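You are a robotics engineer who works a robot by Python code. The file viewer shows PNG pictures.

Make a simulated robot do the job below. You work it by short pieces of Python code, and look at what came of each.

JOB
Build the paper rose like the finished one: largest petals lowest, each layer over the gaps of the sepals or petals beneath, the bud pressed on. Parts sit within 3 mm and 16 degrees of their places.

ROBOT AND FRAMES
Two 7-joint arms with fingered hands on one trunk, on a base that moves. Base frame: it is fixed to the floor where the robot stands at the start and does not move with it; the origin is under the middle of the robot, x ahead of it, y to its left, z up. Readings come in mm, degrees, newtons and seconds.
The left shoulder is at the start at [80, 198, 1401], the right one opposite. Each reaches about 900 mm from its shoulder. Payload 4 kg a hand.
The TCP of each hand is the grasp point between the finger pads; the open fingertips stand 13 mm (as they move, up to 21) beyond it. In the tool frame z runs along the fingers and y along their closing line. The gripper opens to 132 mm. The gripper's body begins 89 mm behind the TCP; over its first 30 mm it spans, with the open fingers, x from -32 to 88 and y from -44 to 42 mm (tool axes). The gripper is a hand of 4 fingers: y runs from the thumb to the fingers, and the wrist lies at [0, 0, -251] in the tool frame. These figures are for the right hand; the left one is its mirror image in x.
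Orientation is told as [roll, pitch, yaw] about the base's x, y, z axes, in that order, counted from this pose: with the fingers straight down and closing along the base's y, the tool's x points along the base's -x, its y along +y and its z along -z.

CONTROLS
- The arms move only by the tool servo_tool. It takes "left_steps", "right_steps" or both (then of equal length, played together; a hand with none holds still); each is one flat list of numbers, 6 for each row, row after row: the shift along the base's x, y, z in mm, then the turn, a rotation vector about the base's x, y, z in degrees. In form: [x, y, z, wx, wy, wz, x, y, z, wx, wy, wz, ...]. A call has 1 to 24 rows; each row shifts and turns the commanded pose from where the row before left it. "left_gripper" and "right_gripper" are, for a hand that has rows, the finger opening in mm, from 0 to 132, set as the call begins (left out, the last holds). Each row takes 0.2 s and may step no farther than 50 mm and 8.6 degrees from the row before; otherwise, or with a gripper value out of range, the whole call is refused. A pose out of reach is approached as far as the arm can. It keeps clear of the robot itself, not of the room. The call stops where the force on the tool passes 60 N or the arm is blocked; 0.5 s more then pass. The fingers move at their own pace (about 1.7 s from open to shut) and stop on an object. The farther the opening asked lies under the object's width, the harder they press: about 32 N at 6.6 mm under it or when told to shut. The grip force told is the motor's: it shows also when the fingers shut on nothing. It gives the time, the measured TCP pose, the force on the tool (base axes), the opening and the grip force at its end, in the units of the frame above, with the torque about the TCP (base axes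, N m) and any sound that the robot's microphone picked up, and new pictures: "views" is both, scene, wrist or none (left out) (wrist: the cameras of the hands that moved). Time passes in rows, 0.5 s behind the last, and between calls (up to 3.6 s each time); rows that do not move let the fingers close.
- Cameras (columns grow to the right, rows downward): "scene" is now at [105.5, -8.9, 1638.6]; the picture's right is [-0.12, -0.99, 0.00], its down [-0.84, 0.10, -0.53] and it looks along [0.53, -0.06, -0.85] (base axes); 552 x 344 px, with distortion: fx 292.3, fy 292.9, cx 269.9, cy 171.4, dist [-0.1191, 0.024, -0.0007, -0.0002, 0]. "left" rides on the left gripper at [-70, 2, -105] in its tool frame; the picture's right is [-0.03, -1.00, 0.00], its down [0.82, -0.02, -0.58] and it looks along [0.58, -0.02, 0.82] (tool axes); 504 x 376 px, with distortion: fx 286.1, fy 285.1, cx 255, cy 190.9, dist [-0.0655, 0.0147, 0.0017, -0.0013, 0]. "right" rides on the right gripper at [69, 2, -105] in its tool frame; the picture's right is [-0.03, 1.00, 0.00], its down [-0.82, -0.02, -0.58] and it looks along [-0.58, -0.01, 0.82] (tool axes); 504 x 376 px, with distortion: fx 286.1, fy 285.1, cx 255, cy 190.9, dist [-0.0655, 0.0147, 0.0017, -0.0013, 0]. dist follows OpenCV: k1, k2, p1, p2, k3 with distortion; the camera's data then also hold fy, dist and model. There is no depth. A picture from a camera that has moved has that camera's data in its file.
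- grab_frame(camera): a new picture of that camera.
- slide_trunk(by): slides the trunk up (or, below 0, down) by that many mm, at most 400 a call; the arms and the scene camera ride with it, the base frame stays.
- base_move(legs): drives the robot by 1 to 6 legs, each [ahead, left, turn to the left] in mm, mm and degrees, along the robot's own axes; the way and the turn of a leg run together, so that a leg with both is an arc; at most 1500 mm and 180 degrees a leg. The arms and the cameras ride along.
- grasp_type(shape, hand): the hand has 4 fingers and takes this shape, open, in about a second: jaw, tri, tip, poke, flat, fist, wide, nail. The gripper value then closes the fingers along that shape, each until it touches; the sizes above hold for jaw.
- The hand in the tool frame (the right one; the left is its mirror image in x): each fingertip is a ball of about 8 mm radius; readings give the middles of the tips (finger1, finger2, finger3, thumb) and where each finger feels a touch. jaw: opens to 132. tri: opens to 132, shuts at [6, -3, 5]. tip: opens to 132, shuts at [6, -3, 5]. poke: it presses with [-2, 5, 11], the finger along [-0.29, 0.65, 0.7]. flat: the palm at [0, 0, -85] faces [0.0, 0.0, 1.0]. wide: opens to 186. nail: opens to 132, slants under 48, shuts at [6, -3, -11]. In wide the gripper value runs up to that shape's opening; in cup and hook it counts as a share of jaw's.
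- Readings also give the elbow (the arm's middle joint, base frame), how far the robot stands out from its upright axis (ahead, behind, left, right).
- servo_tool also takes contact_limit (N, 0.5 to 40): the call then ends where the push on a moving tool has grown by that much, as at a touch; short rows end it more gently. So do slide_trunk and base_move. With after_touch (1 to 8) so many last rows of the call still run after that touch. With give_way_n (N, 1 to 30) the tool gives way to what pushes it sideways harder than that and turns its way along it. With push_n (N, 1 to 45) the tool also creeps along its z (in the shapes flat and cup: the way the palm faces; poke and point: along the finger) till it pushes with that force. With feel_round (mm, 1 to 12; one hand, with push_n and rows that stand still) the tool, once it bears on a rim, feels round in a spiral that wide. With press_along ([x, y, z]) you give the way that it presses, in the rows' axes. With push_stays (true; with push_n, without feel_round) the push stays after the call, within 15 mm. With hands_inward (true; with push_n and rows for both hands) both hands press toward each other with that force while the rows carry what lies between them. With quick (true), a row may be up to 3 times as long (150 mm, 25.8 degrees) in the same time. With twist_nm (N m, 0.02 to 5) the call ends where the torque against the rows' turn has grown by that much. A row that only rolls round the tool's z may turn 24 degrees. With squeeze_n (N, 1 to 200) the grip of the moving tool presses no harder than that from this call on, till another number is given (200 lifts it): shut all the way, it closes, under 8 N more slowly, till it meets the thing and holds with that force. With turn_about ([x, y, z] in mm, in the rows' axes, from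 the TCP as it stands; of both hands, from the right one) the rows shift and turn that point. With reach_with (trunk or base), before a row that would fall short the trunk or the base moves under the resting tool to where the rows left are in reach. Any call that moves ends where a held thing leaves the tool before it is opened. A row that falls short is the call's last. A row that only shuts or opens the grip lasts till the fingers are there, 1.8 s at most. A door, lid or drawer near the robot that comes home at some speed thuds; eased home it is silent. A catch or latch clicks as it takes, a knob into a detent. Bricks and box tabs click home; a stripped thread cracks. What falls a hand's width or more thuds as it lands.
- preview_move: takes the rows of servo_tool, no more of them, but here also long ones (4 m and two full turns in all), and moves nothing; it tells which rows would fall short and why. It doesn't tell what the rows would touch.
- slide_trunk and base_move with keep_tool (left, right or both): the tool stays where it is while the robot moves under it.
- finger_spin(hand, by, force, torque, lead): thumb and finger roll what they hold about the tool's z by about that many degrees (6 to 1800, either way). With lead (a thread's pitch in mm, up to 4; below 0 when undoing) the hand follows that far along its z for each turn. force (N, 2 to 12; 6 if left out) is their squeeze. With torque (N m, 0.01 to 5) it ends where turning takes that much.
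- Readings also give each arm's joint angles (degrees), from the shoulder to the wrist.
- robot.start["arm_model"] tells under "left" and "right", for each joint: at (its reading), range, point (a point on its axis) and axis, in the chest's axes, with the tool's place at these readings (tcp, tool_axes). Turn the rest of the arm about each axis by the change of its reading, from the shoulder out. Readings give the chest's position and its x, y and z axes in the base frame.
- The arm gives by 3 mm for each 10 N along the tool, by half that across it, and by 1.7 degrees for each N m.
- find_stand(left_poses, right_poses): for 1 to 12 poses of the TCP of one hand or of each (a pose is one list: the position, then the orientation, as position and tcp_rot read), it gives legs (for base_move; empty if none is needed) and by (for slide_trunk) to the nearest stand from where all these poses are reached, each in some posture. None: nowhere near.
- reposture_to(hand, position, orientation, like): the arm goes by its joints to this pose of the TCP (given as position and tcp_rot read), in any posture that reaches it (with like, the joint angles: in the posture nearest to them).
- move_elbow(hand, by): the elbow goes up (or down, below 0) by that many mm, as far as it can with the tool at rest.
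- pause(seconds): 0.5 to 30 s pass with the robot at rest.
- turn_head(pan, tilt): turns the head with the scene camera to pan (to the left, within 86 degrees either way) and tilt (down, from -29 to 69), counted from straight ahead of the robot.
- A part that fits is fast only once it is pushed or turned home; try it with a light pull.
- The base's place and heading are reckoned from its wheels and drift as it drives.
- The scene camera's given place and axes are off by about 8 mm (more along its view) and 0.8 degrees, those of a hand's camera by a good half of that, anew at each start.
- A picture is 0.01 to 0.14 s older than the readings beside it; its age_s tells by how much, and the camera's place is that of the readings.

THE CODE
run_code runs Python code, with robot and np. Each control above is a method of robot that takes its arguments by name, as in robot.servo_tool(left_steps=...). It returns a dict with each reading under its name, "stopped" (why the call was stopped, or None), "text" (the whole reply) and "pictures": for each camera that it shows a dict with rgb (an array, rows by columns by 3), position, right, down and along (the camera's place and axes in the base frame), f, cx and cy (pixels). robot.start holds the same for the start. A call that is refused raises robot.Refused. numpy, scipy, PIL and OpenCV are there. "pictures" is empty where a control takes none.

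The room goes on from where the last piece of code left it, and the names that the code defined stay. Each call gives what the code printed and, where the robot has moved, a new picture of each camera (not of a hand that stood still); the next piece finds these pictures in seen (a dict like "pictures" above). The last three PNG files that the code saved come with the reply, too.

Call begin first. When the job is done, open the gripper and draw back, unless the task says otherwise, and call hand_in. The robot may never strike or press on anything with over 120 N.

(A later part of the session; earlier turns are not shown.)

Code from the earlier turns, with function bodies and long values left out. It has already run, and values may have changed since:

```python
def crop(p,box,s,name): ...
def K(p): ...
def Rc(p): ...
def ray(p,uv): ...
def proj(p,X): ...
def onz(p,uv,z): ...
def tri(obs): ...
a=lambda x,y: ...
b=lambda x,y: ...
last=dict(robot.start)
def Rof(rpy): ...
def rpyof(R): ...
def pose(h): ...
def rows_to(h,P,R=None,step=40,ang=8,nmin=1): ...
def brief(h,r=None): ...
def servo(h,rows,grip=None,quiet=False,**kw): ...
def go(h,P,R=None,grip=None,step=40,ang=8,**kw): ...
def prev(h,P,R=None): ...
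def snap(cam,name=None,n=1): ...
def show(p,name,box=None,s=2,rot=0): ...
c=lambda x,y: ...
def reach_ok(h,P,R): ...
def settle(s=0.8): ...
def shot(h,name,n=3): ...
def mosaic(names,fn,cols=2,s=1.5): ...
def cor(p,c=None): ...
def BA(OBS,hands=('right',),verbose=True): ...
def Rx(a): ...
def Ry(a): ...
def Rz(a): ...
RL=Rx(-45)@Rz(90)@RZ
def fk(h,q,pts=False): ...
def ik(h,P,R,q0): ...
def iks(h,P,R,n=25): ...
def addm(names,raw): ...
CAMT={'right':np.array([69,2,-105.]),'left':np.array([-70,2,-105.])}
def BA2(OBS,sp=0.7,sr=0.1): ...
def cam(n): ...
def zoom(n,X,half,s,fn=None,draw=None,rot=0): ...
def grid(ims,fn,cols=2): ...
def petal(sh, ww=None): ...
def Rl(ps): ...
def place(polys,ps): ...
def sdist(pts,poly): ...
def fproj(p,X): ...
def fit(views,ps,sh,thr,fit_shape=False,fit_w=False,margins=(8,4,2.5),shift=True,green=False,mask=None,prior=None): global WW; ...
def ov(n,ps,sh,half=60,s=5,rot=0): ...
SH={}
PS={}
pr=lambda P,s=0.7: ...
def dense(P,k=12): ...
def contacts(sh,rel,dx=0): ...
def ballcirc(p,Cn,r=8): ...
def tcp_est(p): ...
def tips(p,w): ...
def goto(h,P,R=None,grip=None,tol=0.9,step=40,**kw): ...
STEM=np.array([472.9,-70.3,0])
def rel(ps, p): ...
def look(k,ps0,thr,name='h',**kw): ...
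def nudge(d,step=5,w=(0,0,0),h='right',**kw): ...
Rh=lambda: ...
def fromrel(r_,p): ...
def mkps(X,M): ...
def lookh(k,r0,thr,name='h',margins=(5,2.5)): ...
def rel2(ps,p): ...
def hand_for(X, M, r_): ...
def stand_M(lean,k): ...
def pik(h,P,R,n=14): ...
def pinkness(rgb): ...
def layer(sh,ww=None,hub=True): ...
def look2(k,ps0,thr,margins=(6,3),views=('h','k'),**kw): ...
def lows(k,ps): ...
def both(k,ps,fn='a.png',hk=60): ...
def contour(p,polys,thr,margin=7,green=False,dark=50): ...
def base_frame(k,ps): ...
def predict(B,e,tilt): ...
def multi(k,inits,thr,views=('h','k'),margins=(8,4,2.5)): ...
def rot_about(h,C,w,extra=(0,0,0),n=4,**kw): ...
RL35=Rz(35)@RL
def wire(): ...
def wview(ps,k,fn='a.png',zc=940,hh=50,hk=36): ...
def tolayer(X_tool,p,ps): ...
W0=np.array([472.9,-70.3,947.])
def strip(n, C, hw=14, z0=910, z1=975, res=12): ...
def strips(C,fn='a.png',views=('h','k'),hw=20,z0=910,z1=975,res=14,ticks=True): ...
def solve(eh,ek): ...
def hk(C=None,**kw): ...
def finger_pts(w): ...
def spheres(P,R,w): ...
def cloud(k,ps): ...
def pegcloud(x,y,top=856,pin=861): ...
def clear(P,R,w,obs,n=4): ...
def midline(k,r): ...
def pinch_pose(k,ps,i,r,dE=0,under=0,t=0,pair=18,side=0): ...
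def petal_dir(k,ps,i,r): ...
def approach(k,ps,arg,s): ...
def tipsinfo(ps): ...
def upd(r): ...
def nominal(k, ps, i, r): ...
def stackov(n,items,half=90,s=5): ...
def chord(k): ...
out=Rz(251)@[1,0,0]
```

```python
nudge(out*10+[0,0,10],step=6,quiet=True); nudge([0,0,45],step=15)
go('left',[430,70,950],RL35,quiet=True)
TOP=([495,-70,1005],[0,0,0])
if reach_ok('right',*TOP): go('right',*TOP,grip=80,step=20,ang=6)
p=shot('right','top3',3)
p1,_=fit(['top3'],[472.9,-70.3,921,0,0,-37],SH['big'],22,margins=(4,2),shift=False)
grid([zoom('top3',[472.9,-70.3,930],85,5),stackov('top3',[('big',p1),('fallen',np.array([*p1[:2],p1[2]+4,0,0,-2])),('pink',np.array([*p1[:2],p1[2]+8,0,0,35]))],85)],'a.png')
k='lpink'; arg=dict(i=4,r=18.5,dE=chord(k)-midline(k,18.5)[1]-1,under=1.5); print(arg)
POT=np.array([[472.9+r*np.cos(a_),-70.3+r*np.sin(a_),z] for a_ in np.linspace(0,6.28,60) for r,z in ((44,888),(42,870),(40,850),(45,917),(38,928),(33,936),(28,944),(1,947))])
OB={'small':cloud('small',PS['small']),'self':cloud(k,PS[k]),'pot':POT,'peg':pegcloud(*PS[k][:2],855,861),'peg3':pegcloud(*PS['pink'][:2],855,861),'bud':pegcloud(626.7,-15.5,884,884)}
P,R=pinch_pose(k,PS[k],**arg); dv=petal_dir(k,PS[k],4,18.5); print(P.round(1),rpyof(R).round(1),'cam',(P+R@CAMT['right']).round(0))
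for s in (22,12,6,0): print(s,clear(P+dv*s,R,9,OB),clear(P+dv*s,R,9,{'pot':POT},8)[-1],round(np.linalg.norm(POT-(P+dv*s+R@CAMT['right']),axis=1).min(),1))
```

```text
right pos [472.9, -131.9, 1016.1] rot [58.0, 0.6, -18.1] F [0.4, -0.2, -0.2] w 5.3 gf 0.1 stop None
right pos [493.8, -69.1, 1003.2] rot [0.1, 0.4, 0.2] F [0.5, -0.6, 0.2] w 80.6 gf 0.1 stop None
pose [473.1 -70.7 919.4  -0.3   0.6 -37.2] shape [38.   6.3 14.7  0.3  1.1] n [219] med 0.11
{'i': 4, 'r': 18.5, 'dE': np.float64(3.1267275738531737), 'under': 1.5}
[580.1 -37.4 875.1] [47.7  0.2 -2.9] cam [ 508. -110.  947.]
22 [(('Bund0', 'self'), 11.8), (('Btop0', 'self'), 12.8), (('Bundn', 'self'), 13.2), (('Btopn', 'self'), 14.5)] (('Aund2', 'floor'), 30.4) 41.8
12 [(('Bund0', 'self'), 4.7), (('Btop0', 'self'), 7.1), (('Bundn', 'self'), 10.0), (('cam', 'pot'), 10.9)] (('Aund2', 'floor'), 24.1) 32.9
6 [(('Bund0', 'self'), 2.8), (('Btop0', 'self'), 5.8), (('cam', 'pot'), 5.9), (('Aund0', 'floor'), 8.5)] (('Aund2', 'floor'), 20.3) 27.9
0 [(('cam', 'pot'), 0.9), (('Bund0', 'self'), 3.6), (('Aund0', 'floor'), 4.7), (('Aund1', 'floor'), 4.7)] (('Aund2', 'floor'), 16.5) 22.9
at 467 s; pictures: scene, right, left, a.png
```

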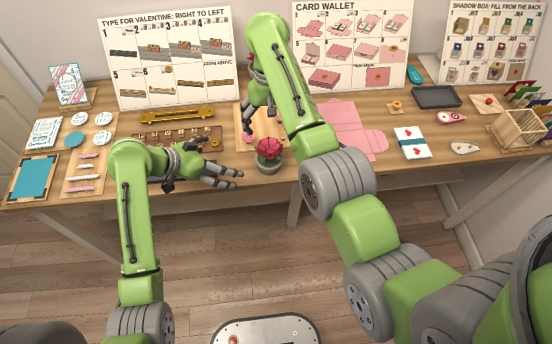

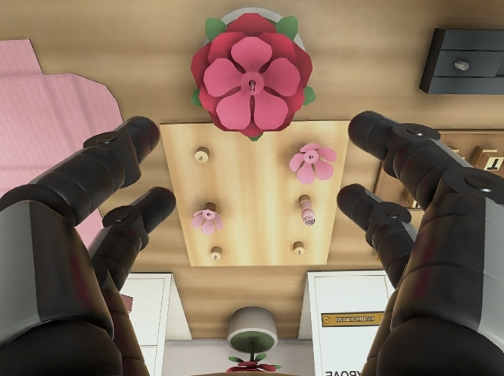

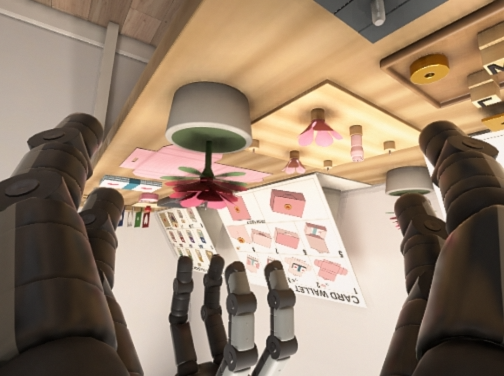

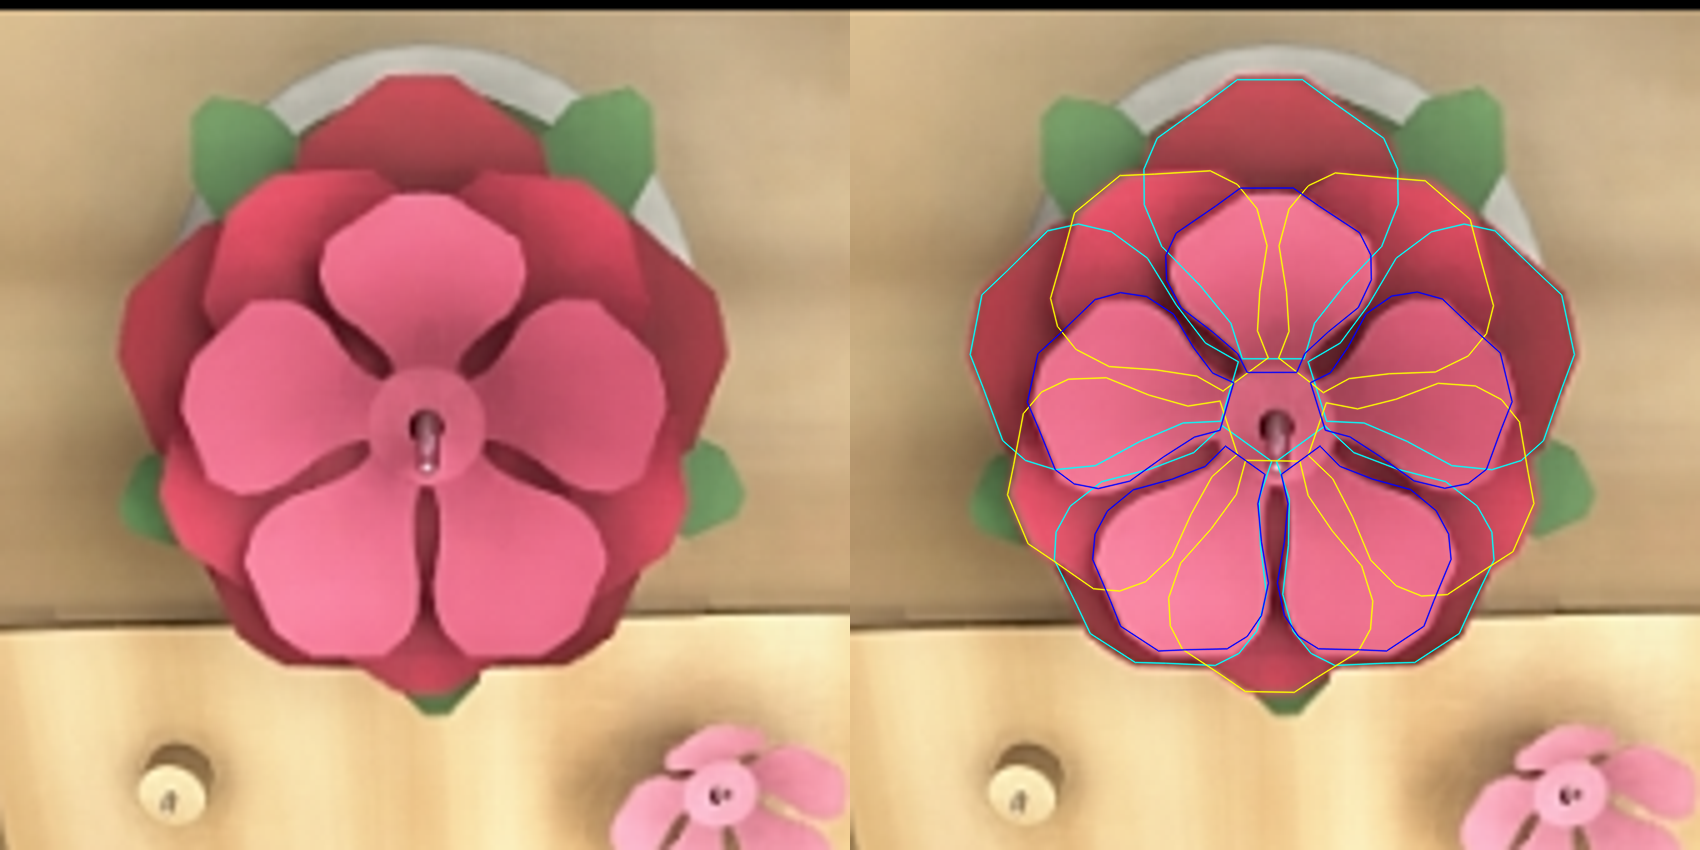

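```python
r=upd(robot.base_move(legs=[[70,0,0]])); print(r['stopped'],r['robot x, y, heading']); brief('right'); brief('left')
_pp=pinch_pose
def pinch_pose(k,ps,i,r,dE=0,under=0,t=0,pair=18,side=0,swing=0):
    P,R=_pp(k,ps,i,r,dE,under,t,pair,side); C=P+R@np.array([pair,0,5]); R2=Rz(swing)@R; return C-R2@np.array([pair,0,5]),R2
arg['swing']=7
P,R=pinch_pose(k,PS[k],**arg)
def cambox(P,R): return np.array([P+R@np.array([x,y,z]) for x,z in ((58,-112),(80,-96),(90,-112),(70,-128)) for y in (-12,2,16)])
for s in (22,0): print(s,clear(P+dv*s,R,9,OB),'camera',min(np.linalg.norm(POT-c_,axis=1).min() for c_ in cambox(P+dv*s,R)).round(1))
print('pick'); pik('right',P,R,8)
rn=nominal(k,PS[k],4,18.5)
for az in (216,288):
    P_,R_=hand_for([472.9,-70.3,950],Rz(az-288),rn); print(az,rpyof(R_).round(0)); q,e_=ik('right',P_,R_,np.array([15,-10,55,50,90,-110,-40.])); print(q.round(0),round(e_,1),fk('right',q,True)[2][3].round(0))
p=shot('right','u0',2); ps,_=fit(['u0'],PS[k],SH[k],12,margins=(6,2.5),shift=False); print((ps-PS[k]).round(1))
```

```text
None [-44.8, -2.1, 0.2]
right pos [567.1, -68.3, 1002.9] rot [0.1, 0.5, 0.3] F [0.1, 0.7, 0.7] w 80.6 gf 0.0 stop None
left pos [503.9, 70.8, 948.3] rot [0.4, 44.9, 125.6] F [0.0, 0.0, -0.1] w 131.9 gf 0.0 stop None
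22 [(('Aund1', 'small'), 10.9), (('Aund2', 'small'), 10.9), (('Bund0', 'self'), 11.8), (('Btop0', 'self'), 12.8)] camera 36.4
0 [(('Bund0', 'self'), 3.6), (('Aund0', 'floor'), 4.7), (('Aund1', 'floor'), 4.7), (('Bund0', 'floor'), 4.8)] camera 18.4
pick
    [   2.   38.   30.    5. -163.  100.   42.] [ 314. -209. 1170.]
    [  2.  39.  30.   3.  78. -99. -77.] [ 316. -209. 1175.]
216 [ 51.   0. -54.]
[  3. -43.  59.  93.  55. -81. -17.] 0.0 [   8. -196. 1060.]
288 [51. -0. 18.]
[   8.   15.   54.   24.  107. -146.  -46.] 0.0 [ 253. -228. 1144.]
pose [564.2 -13.9 853.   -0.3   0.6 -21.1] shape [23.3 15.4  9.5  0.8  0.9] n [239] med 0.25
[ 1.1  1.4 -6.  -0.6  0.5 -0.2]
at 469 s; pictures: scene, right, left
```

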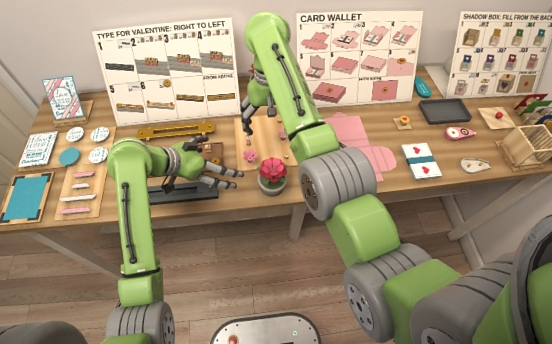

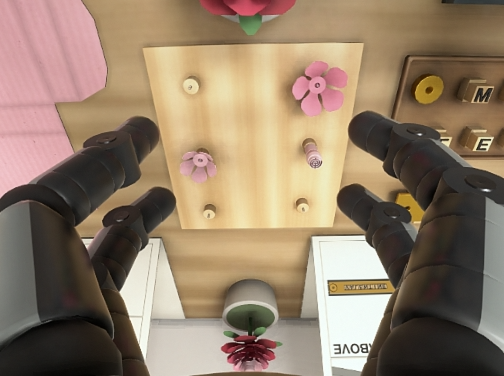

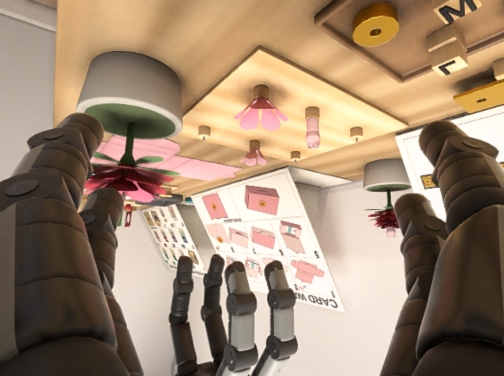

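```python
r=upd(robot.base_move(legs=[[45,0,0]])); print(r['stopped'],r['robot x, y, heading']); brief('right'); brief('left')
METRIC='lab'
P1=P+dv*22
if reach_ok('right',P1+[5,-10,80],R):
    go('right',P1+[5,-10,80],R,grip=10,step=20,ang=6)
    if reach_ok('right',P,R): goto('right',P1,R,step=10)
print(last['right_joint angles'],last['chest position'])
LP=[505,75,915];LR=Rz(35)@RL
if reach_ok('left',LP,LR): go('left',LP,LR,step=20)
ps,r_=look2(k,PS[k],10,margins=(6,2.5),shift=False); print((ps-PS[k]).round(1)); both(k,ps,hk=45)
```

```text
None [2.7, 1.2, 0.3]
right pos [613.4, -68.0, 1001.3] rot [0.1, 0.7, 0.3] F [-0.5, 0.2, 0.6] w 80.6 gf 0.1 stop None
left pos [550.0, 71.2, 946.1] rot [0.4, 44.8, 125.6] F [0.3, 0.4, 0.2] w 131.9 gf 0.0 stop None
right pos [580.8, -62.4, 971.6] rot [47.7, -0.2, 3.8] F [0.5, 0.7, -0.2] w 10.4 gf 0.1 stop None
right pos [580.2, -52.6, 889.5] rot [47.8, 0.4, 4.0] F [-1.2, -0.3, 0.4] w 10.4 gf 0.1 stop None
[4.7, 16.9, 39.2, 31.5, 86.2, -116.4, -58.4] [3.9, 0.8, 1333.7]
left pos [503.6, 73.9, 916.6] rot [0.3, 44.8, 125.1] F [-0.8, 0.3, 0.1] w 131.9 gf 0.0 stop None
pose [562.4 -14.6 860.9  -0.5   1.1 -22.5] shape [23.3 15.4  9.5  0.8  0.9] n [283, 126] med 0.47
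rel [-15.1   4.2 -48.  -48.3   0.8 -26.8]
[-0.7  0.7  1.9 -0.8  0.9 -1.6]
at 479 s; pictures: scene, right, left, a.png
```

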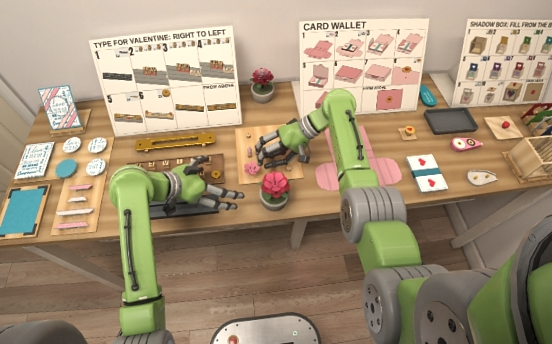

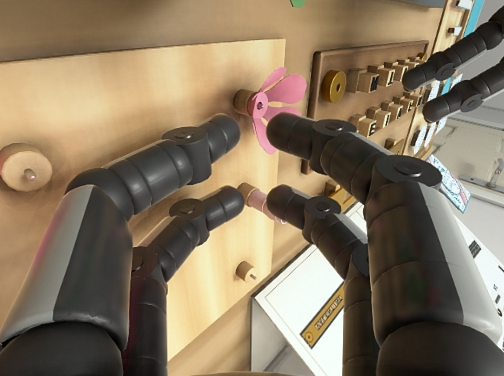

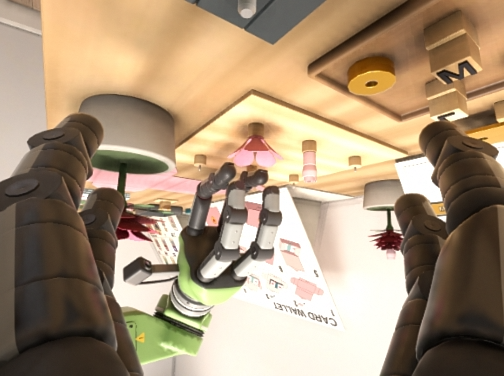

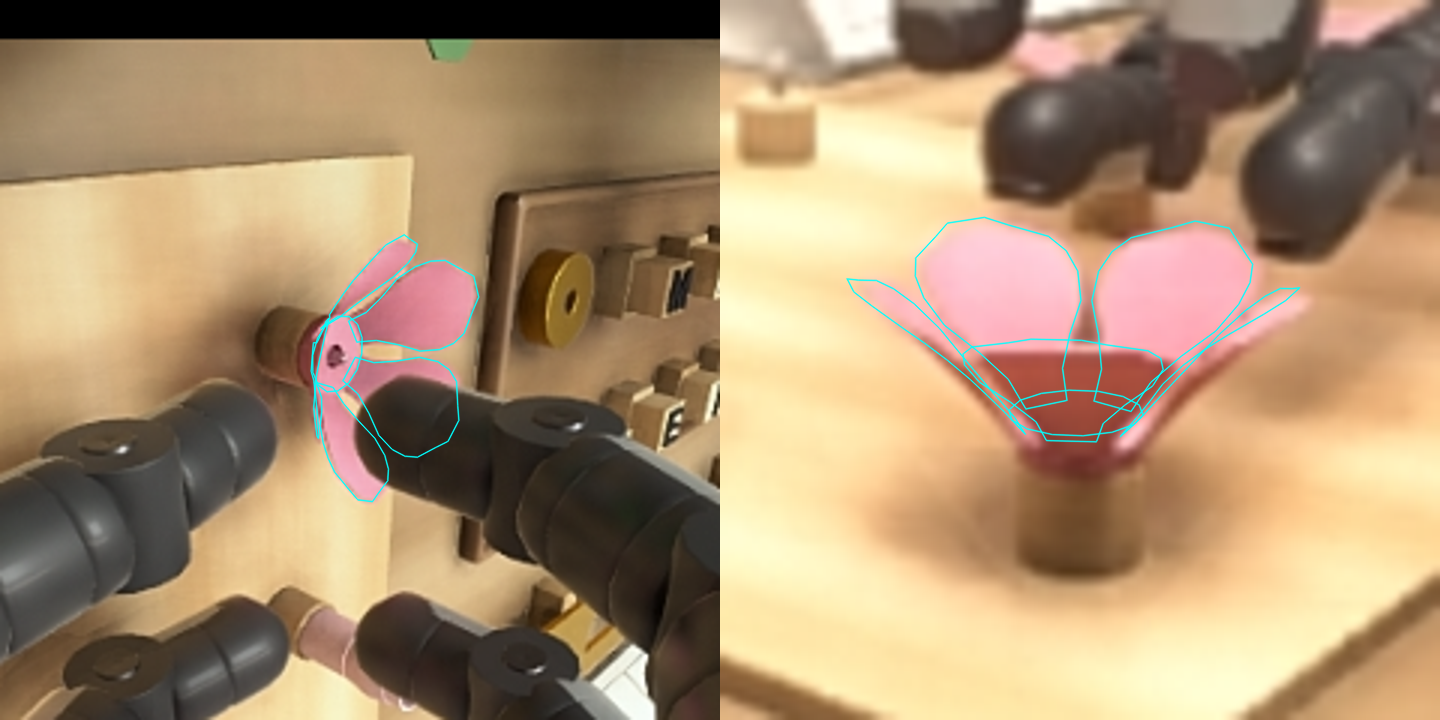

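```python
arg['under']=1.7
nudge(approach(k,ps,arg,8),step=3)
ps,r_=look2(k,ps,10,margins=(5,2.5),shift=False); tipsinfo(ps)
nudge(approach(k,ps,arg,0),step=2,contact_limit=3)
ps,r_=look2(k,ps,10,margins=(5,2.5),shift=False); tipsinfo(ps); approach(k,ps,arg,0); both(k,ps,hk=45)
```

```text
move [-1.2 11.1 -7.6]
right pos [577.7, -42.1, 880.9] rot [47.8, 0.4, 4.0] F [0.1, -0.1, 0.0] w 10.4 gf 0.0 stop None
pose [562.3 -14.9 860.5  -0.5  -0.2 -21.5] shape [23.3 15.4  9.5  0.8  0.9] n [301, 101] med 0.43
rel [-13.8   3.  -35.2 -48.3  -0.6 -25.3]
[(4, array([16.1, -1.7, 28.1])), (4, array([33.7, -0.2,  8.2]))] None
move [ 1.2  7.3 -4.7]
right pos [581.6, -32.8, 877.1] rot [47.8, 0.4, 4.0] F [-0.7, 0.3, 0.8] w 10.4 gf 0.2 stop None
pose [563.2 -14.2 860.8  -0.5  -0.2 -20.7] shape [23.3 15.4  9.5  0.8  0.9] n [370, 64] med 0.48
rel [-16.6   0.6 -26.3 -48.3  -0.6 -24.5]
[(4, array([ 7.6, -0.2, 24. ])), (4, array([25.2,  1.1,  4.1]))] None
move [-0.7 -0.8 -0.5]
at 485 s; pictures: scene, right, a.png
```

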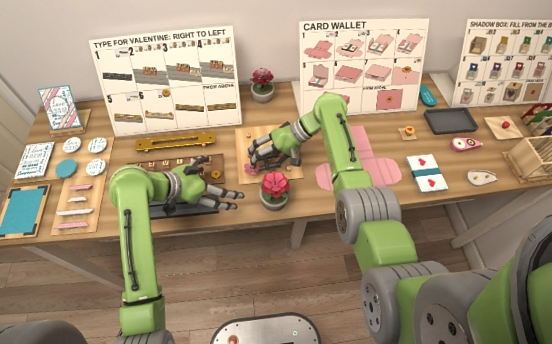

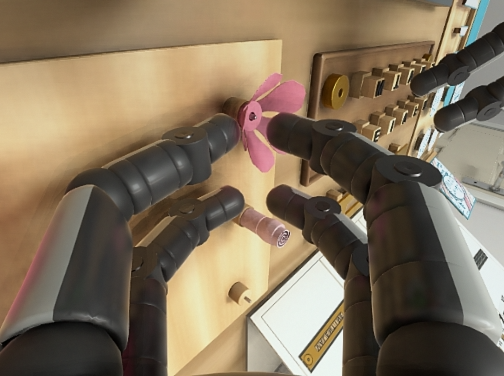

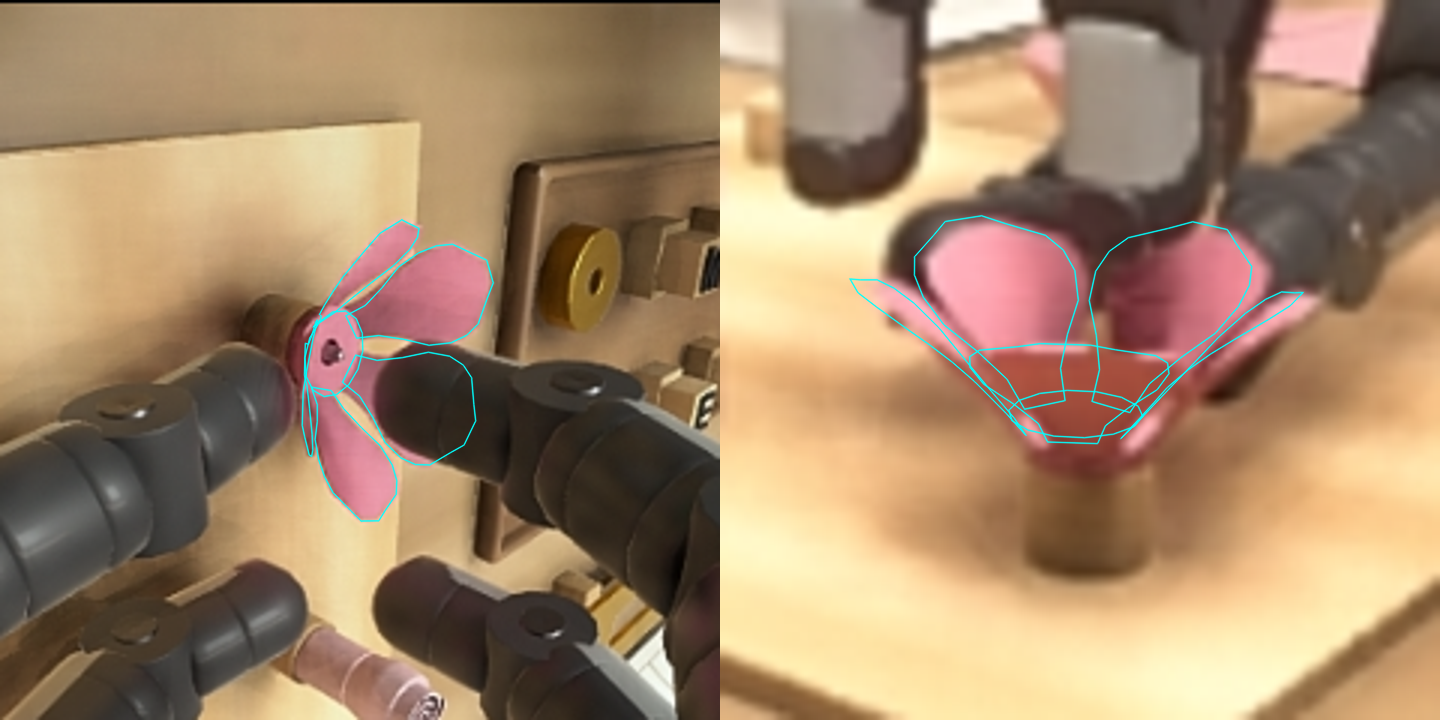

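```python
nudge(approach(k,ps,arg,0.8),quiet=True); settle(0.5)
servo('right',[[0]*6]*6,0,squeeze_n=3); settle(1.0); print(last['right_fingertips'],last.get('right_touch'),last['right_grip_force'])
ps,r_=look2(k,ps,10,margins=(8,4,2.5),shift=False); tipsinfo(ps)
nudge([0,0,9],step=1.5,contact_limit=4); nudge([3,0,25],step=5)
ps,r_in=look2(k,(r_,),10,margins=(8,4,2.5),shift=False); tipsinfo(ps); both(k,ps,hk=45)
```

```text
move [-0.7 -1.5  0. ]
right pos [579.8, -34.5, 878.5] rot [47.8, 0.4, 4.0] F [1.2, -0.8, 0.8] w 0.0 gf 3.3 stop None
[[17.8, 7.4, 5.4], [-17.4, 5.9, 5.1], [-18.2, -6.0, 5.2], [17.6, -6.1, 5.0]] [[17.5, 0.5, 5.2], None, None, [18.0, 0.7, 5.7]] 3.3
pose [562.6 -13.6 864.   -5.2  -5.  -20.5] shape [23.3 15.4  9.5  0.8  0.9] n [212, 88] med 0.44
rel [-15.6   4.2 -25.9 -53.2  -5.9 -22.3]
[(4, array([14.6,  0.8, 15. ])), (4, array([23. ,  1.1,  4.4]))] [[17.8, 1.1, 4.9], None, None, [17.3, 0.1, 5.9]]
right pos [579.5, -34.7, 888.2] rot [47.8, 0.3, 3.8] F [-0.2, 1.0, -0.2] w 0.0 gf 3.4 stop None
right pos [582.4, -36.3, 912.7] rot [47.9, 0.3, 4.3] F [0.1, 0.5, 0.5] w 0.0 gf 2.5 stop None
pose [565.3 -12.3 898.2   0.   -6.3 -18.4] shape [23.3 15.4  9.5  0.8  0.9] n [200, 42] med 0.42
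rel [-14.5   6.  -28.4 -48.   -7.5 -19.7]
[(4, array([16.3, -0.1, 16.6])), (4, array([25.6, -0.2,  6.9]))] [[17.5, 0.7, 5.3], None, None, [18.1, -0.3, 6.2]]
at 495 s; pictures: scene, right, a.png
```

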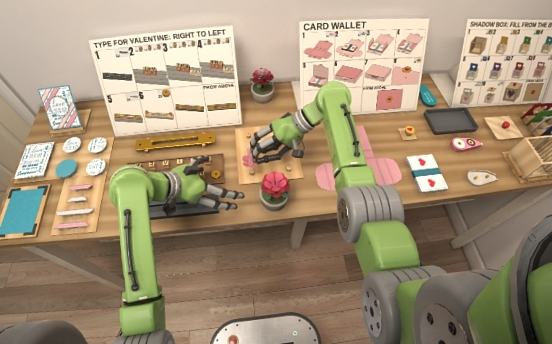

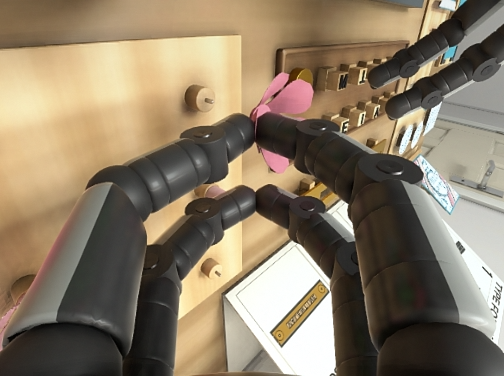

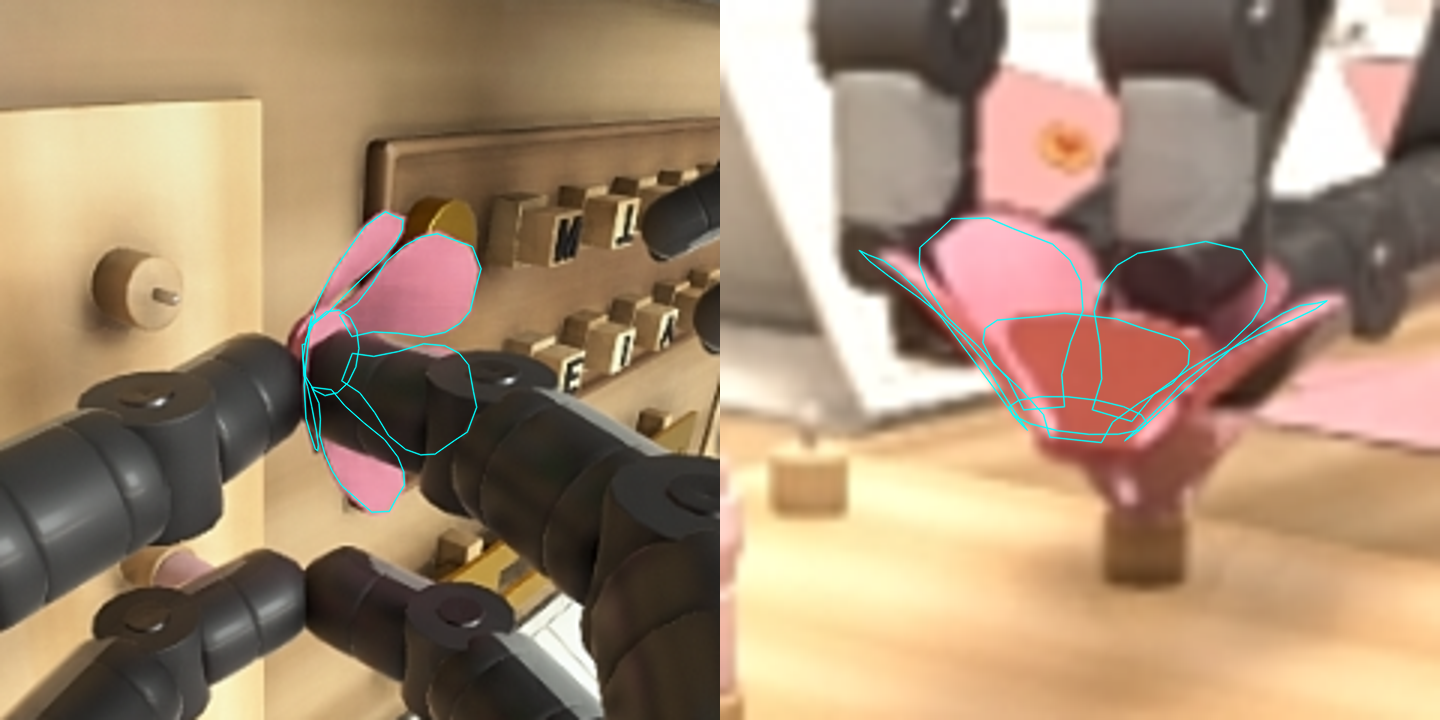

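```python
r_in=np.array([-15,5.3,-27.5,-49.5,-7,-20.5])
MT=Rz(-1); P,R=hand_for([472.9,-70.3,985],MT,r_in); print(P.round(1),rpyof(R).round(1))
go('right',[585,-45,P[2]],None,step=15)
def lstation(a_,d=88,z=922): return STEM+Rz(a_)@np.array([0,d,0])+[0,0,z],Rz(a_)@RL
LP,LR=lstation(50)
if reach_ok('left',LP,LR): go('left',[450,50,930],Rz(42)@RL,step=20,quiet=True); go('left',LP,LR,step=20)
if reach_ok('right',P,R): go('right',P,R,step=12,ang=3)
r=goto('right',P-[0,0,23],R,step=4)
print(last['right_joint angles'],last['right_elbow'],last['left_joint angles'],last['chest position'])
ps,r_=look2(k,(r_in,),10,margins=(5,2.5),shift=False); both(k,ps,'b.png',hk=45)
strips(W0,hw=28,z0=925,z1=985,res=14)
```

```text
[497.3 -86.6 997.1] [49.7  6.2 22.4]
right pos [586.1, -43.9, 996.7] rot [47.5, 0.5, 4.1] F [-0.3, 0.2, 0.7] w 0.0 gf 3.2 stop None
left pos [405.3, -12.8, 921.9] rot [0.3, 44.9, 140.2] F [-0.1, 0.5, 0.6] w 131.9 gf 0.1 stop None
right pos [499.3, -88.2, 997.2] rot [50.0, 6.1, 22.3] F [-0.3, -0.1, 0.2] w 0.0 gf 3.3 stop None
right pos [497.3, -85.6, 974.6] rot [49.6, 6.3, 22.2] F [-0.2, 1.2, -0.1] w 0.0 gf 2.5 stop None
[6.8, 9.6, 67.9, 14.0, 113.8, -158.1, -35.4] [281.5, -218.8, 1166.9] [-27.5, -40.0, 34.1, 115.3, 31.8, -77.2, -81.3] [3.8, 0.2, 1332.6]
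pose [473.  -70.1 963.7   1.9   0.4  -1.2] shape [23.3 15.4  9.5  0.8  0.9] n [143, 48] med 0.39
rel [-15.3   6.1 -26.3 -47.5  -7.5 -20.3]
h lateral [1. 0. 0.]
k lateral [-0.62 -0.78  0.  ]
at 506 s; pictures: scene, right, left, b.png, a.png
```

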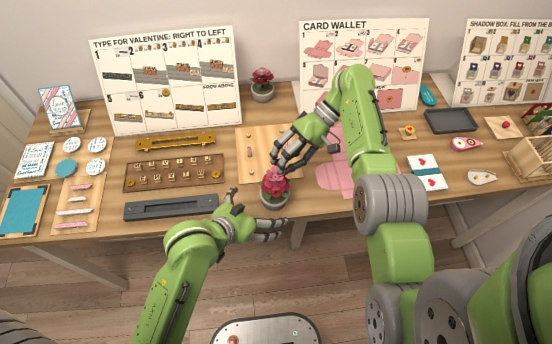

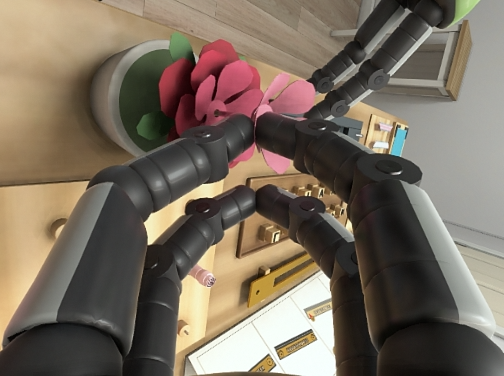

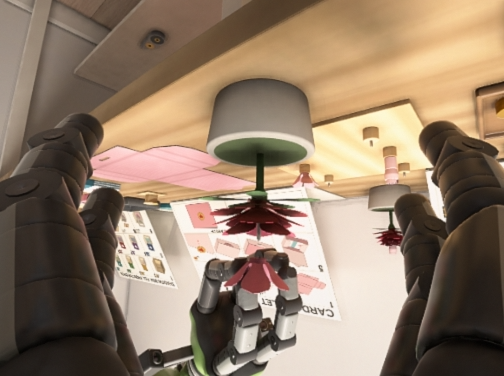

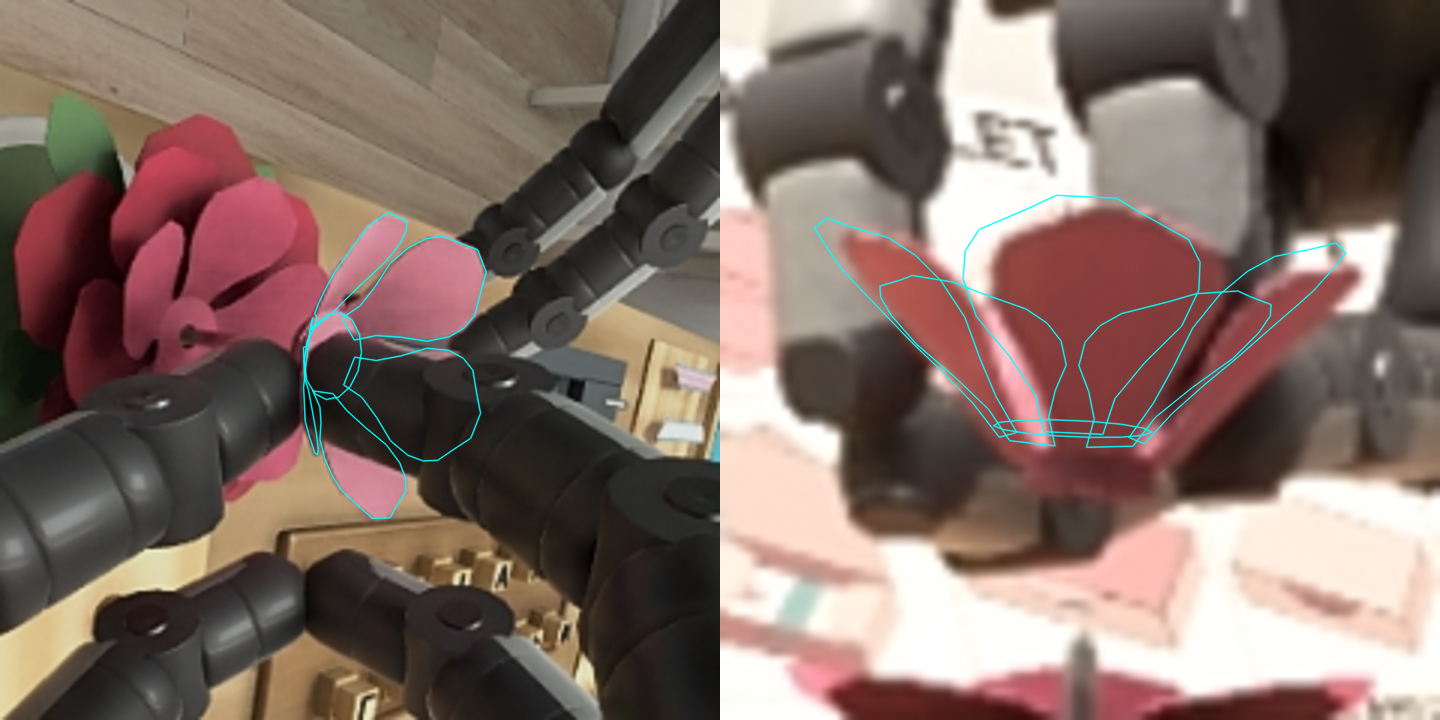

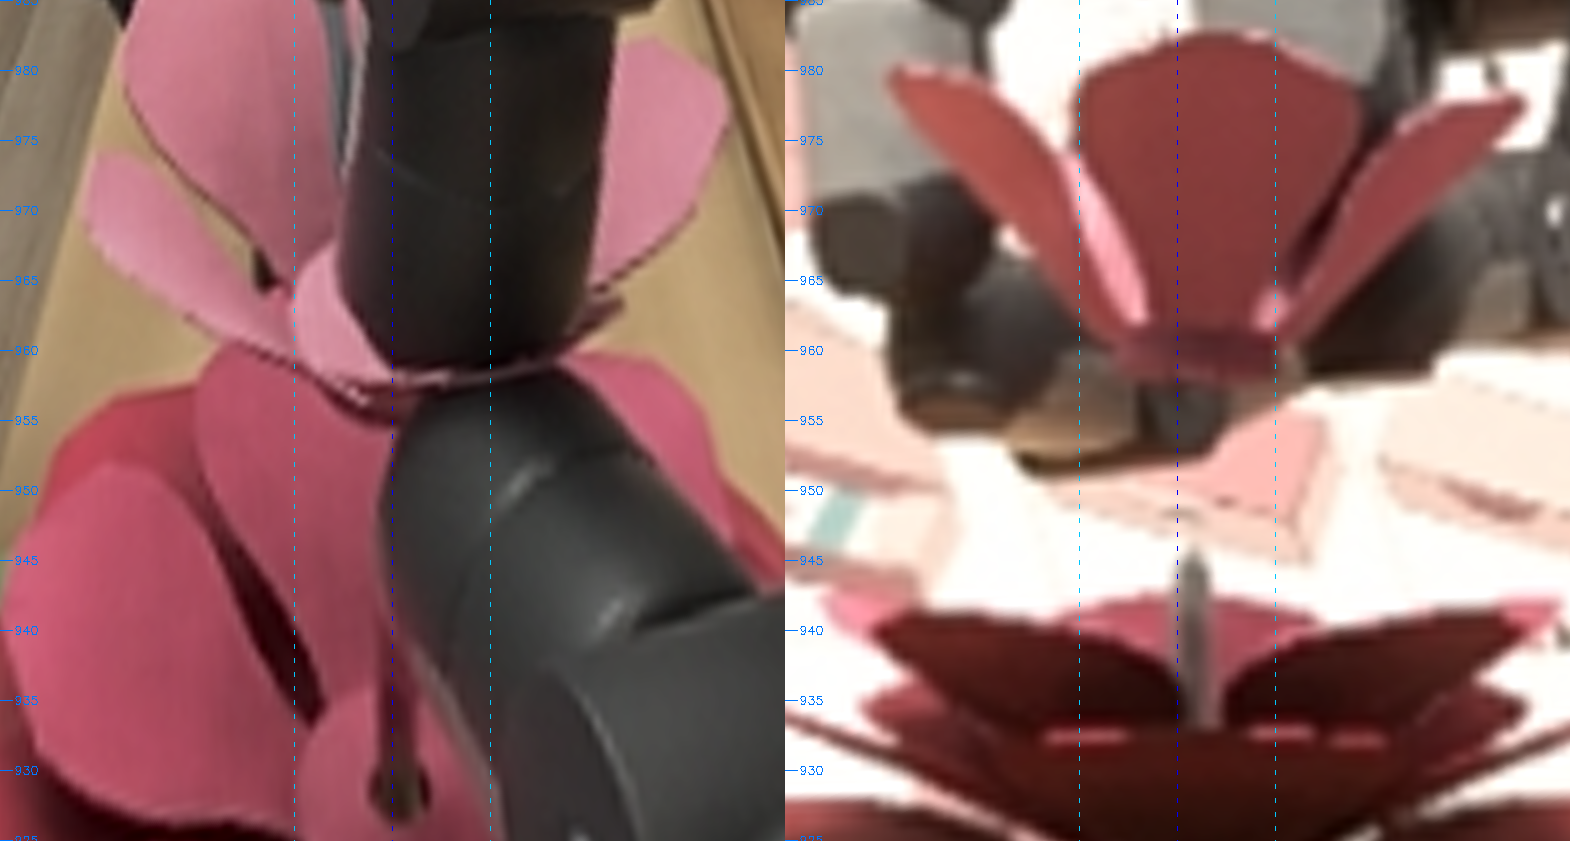

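```python
nudge(-solve(-0.35,0.7)+[0,0,-8.5],step=2); settle(1)
shot('left','k',3); shot('right','h',3)
def lswing(a0,a1,z=922):
    n=int(np.ceil(abs(a1-a0)/15))
    for a_ in np.linspace(a0,a1,n+1)[1:]:
        P_,R_=lstation(a_,d=92 if a_!=a1 else 88,z=z)
        if not reach_ok('left',P_,R_): return False
        r=go('left',P_,R_,step=15,ang=6,quiet=True)
        if r['stopped']: print(r['stopped']); return False
    return True
print(lswing(50,-22)); shot('left','k2',3); shot('right','h2',3); brief('right'); print(last['left_joint angles'],last['chest position'])
strips(W0,views=('h','k','k2','h2'),hw=12,z0=930,z1=968,res=19)
```

```text
error [-0.35 -0.62]
right pos [497.3, -85.7, 966.6] rot [49.6, 6.3, 22.3] F [-0.1, 0.2, 0.2] w 0.0 gf 2.9 stop None
True
right pos [497.5, -84.8, 965.2] rot [49.5, 6.3, 22.2] F [-0.8, 0.3, -0.7] w 0.0 gf 3.0 stop None
[-2.9, 12.1, 34.3, 54.7, 103.1, -144.7, -128.2] [5.6, -0.6, 1332.5]
h lateral [1. 0. 0.]
k lateral [-0.62 -0.78  0.  ]
k2 lateral [-0.94  0.35  0.  ]
h2 lateral [1.   0.01 0.  ]
at 517 s; pictures: scene, right, left, a.png
```

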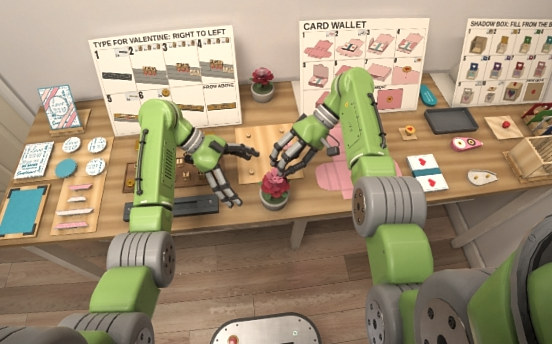

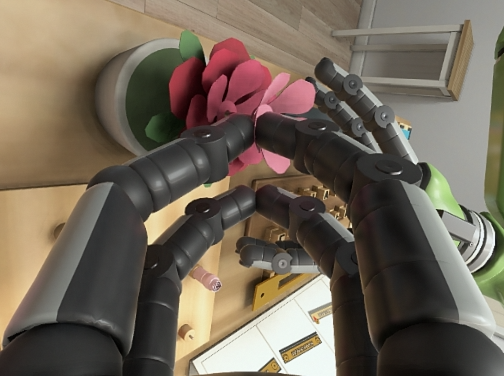

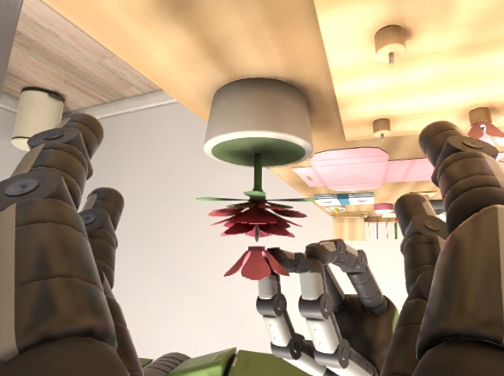

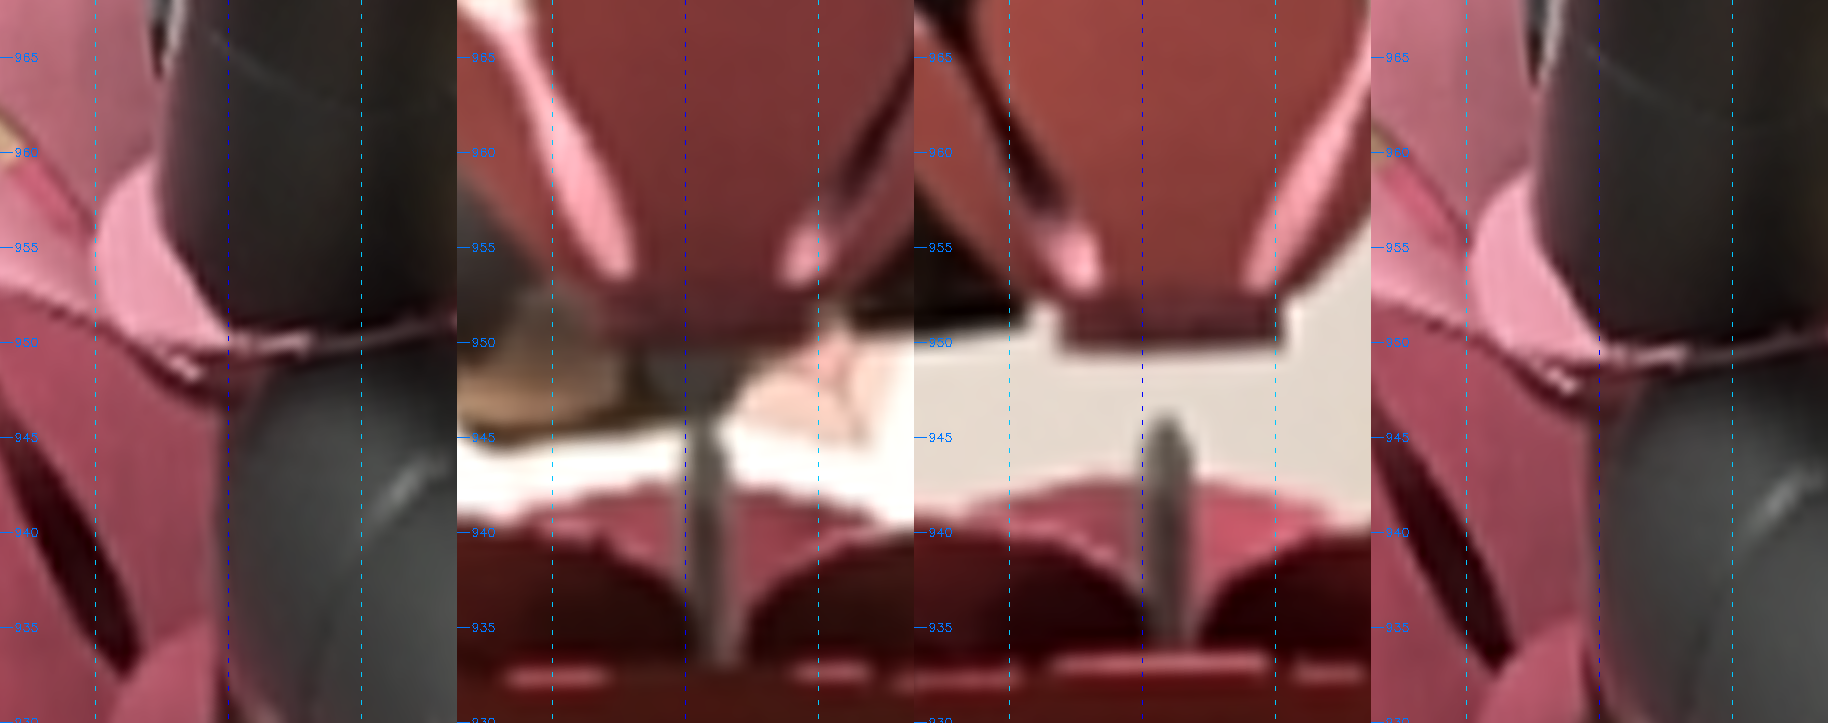

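```python
def solve2(va,ea,vb,eb):
    A=np.array([strip(n,W0,1,940,941,2)[1][:2] for n in (va,vb)]); d=np.linalg.solve(A,[ea,eb]); print('error',d.round(2)); return np.r_[d,0]
nudge(-solve2('k',0.1,'k2',0.3)+[0,0,-1],step=1,quiet=True); nudge([0,0,-8],step=1.2,contact_limit=3); hk(hw=30,z0=920,z1=975,res=14); print(last.get('right_touch'))
```

```text
error [-0.28  0.1 ]
right pos [497.9, -85.7, 955.2] rot [49.5, 6.3, 22.2] F [-0.6, 0.3, -0.4] w 0.0 gf 2.6 stop None
h lateral [1.   0.01 0.  ]
k lateral [-0.94  0.35  0.  ]
[[18.6, 0.9, 5.9], None, None, [17.7, -0.4, 6.0]]
at 521 s; pictures: scene, right, a.png
```

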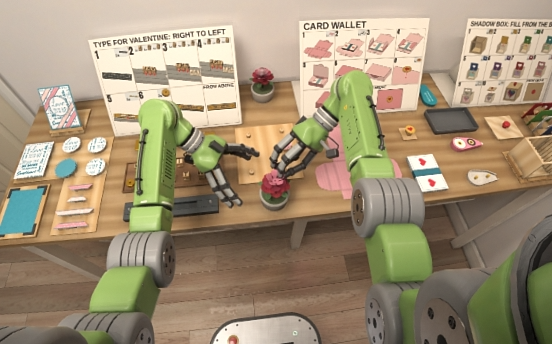

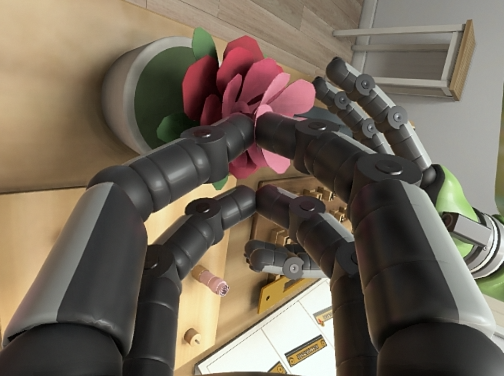

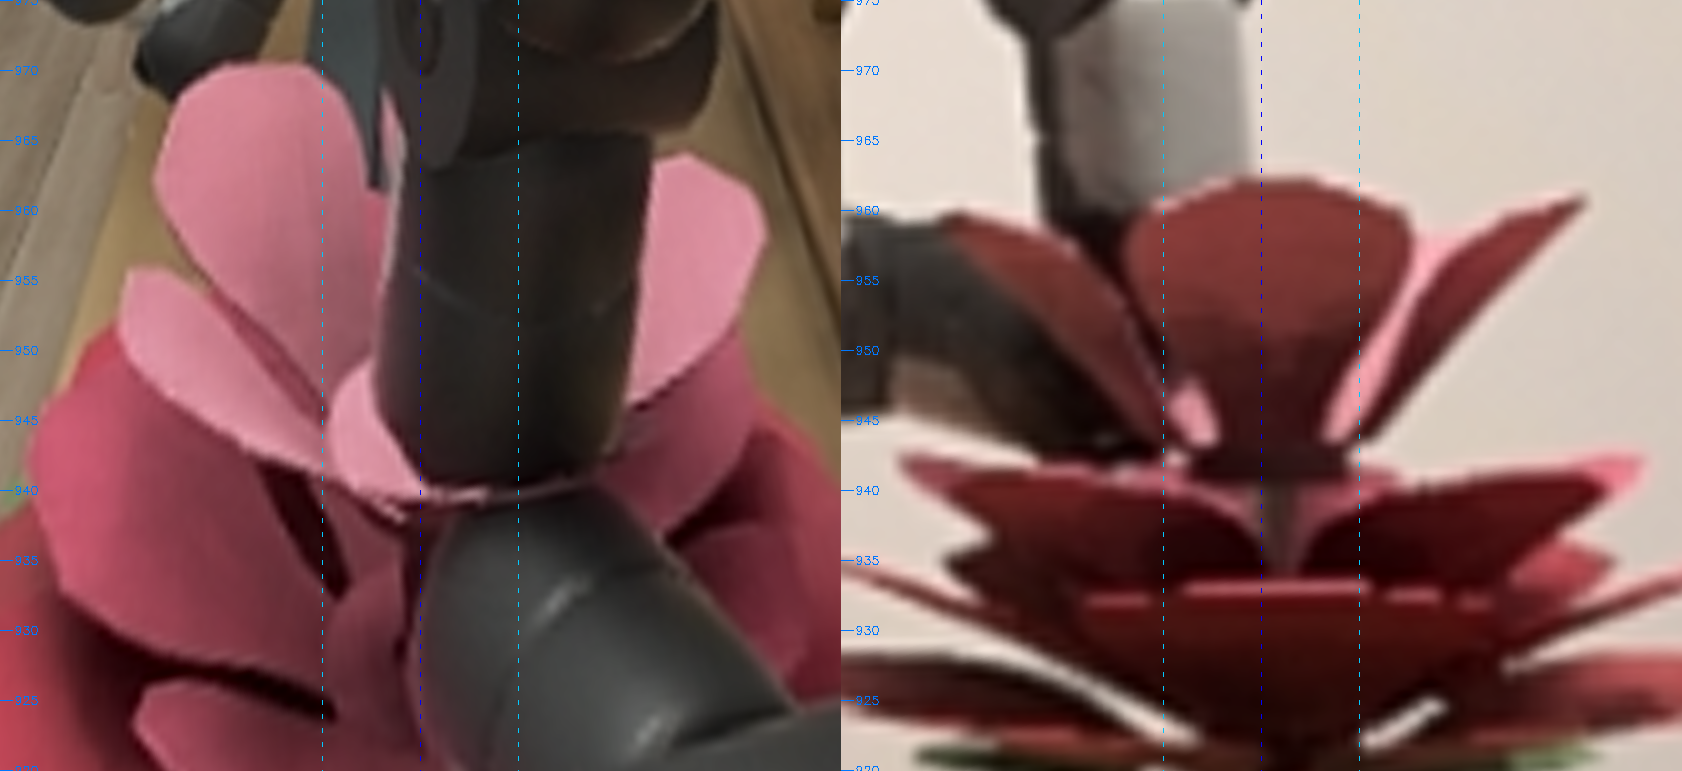

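```python
servo('right',[[0]*6]*2,6); print(last['right_fingertips'],last.get('right_touch'))
hk(fn='b.png',hw=30,z0=920,z1=975,res=12)
out=Rz(288)@[1,0,0]
nudge(out*18+[0,0,6],step=2,contact_limit=4)
hk(hw=30,z0=920,z1=975,res=14)
```

```text
right pos [497.9, -85.7, 955.4] rot [49.5, 6.3, 22.2] F [0.2, -0.2, -0.6] w 6.5 gf 0.1 stop None
[[17.9, 10.7, 5.3], [-17.8, 10.6, 5.0], [-18.4, -11.6, 6.7], [18.0, -11.1, 4.6]] None
h lateral [1.   0.01 0.  ]
k lateral [-0.94  0.35  0.  ]
right pos [503.8, -102.5, 962.7] rot [49.5, 6.3, 22.2] F [0.6, -0.6, -0.7] w 6.2 gf 0.0 stop None
h lateral [1.   0.05 0.  ]
k lateral [-0.94  0.35  0.  ]
at 528 s; pictures: scene, right, b.png, a.png
```

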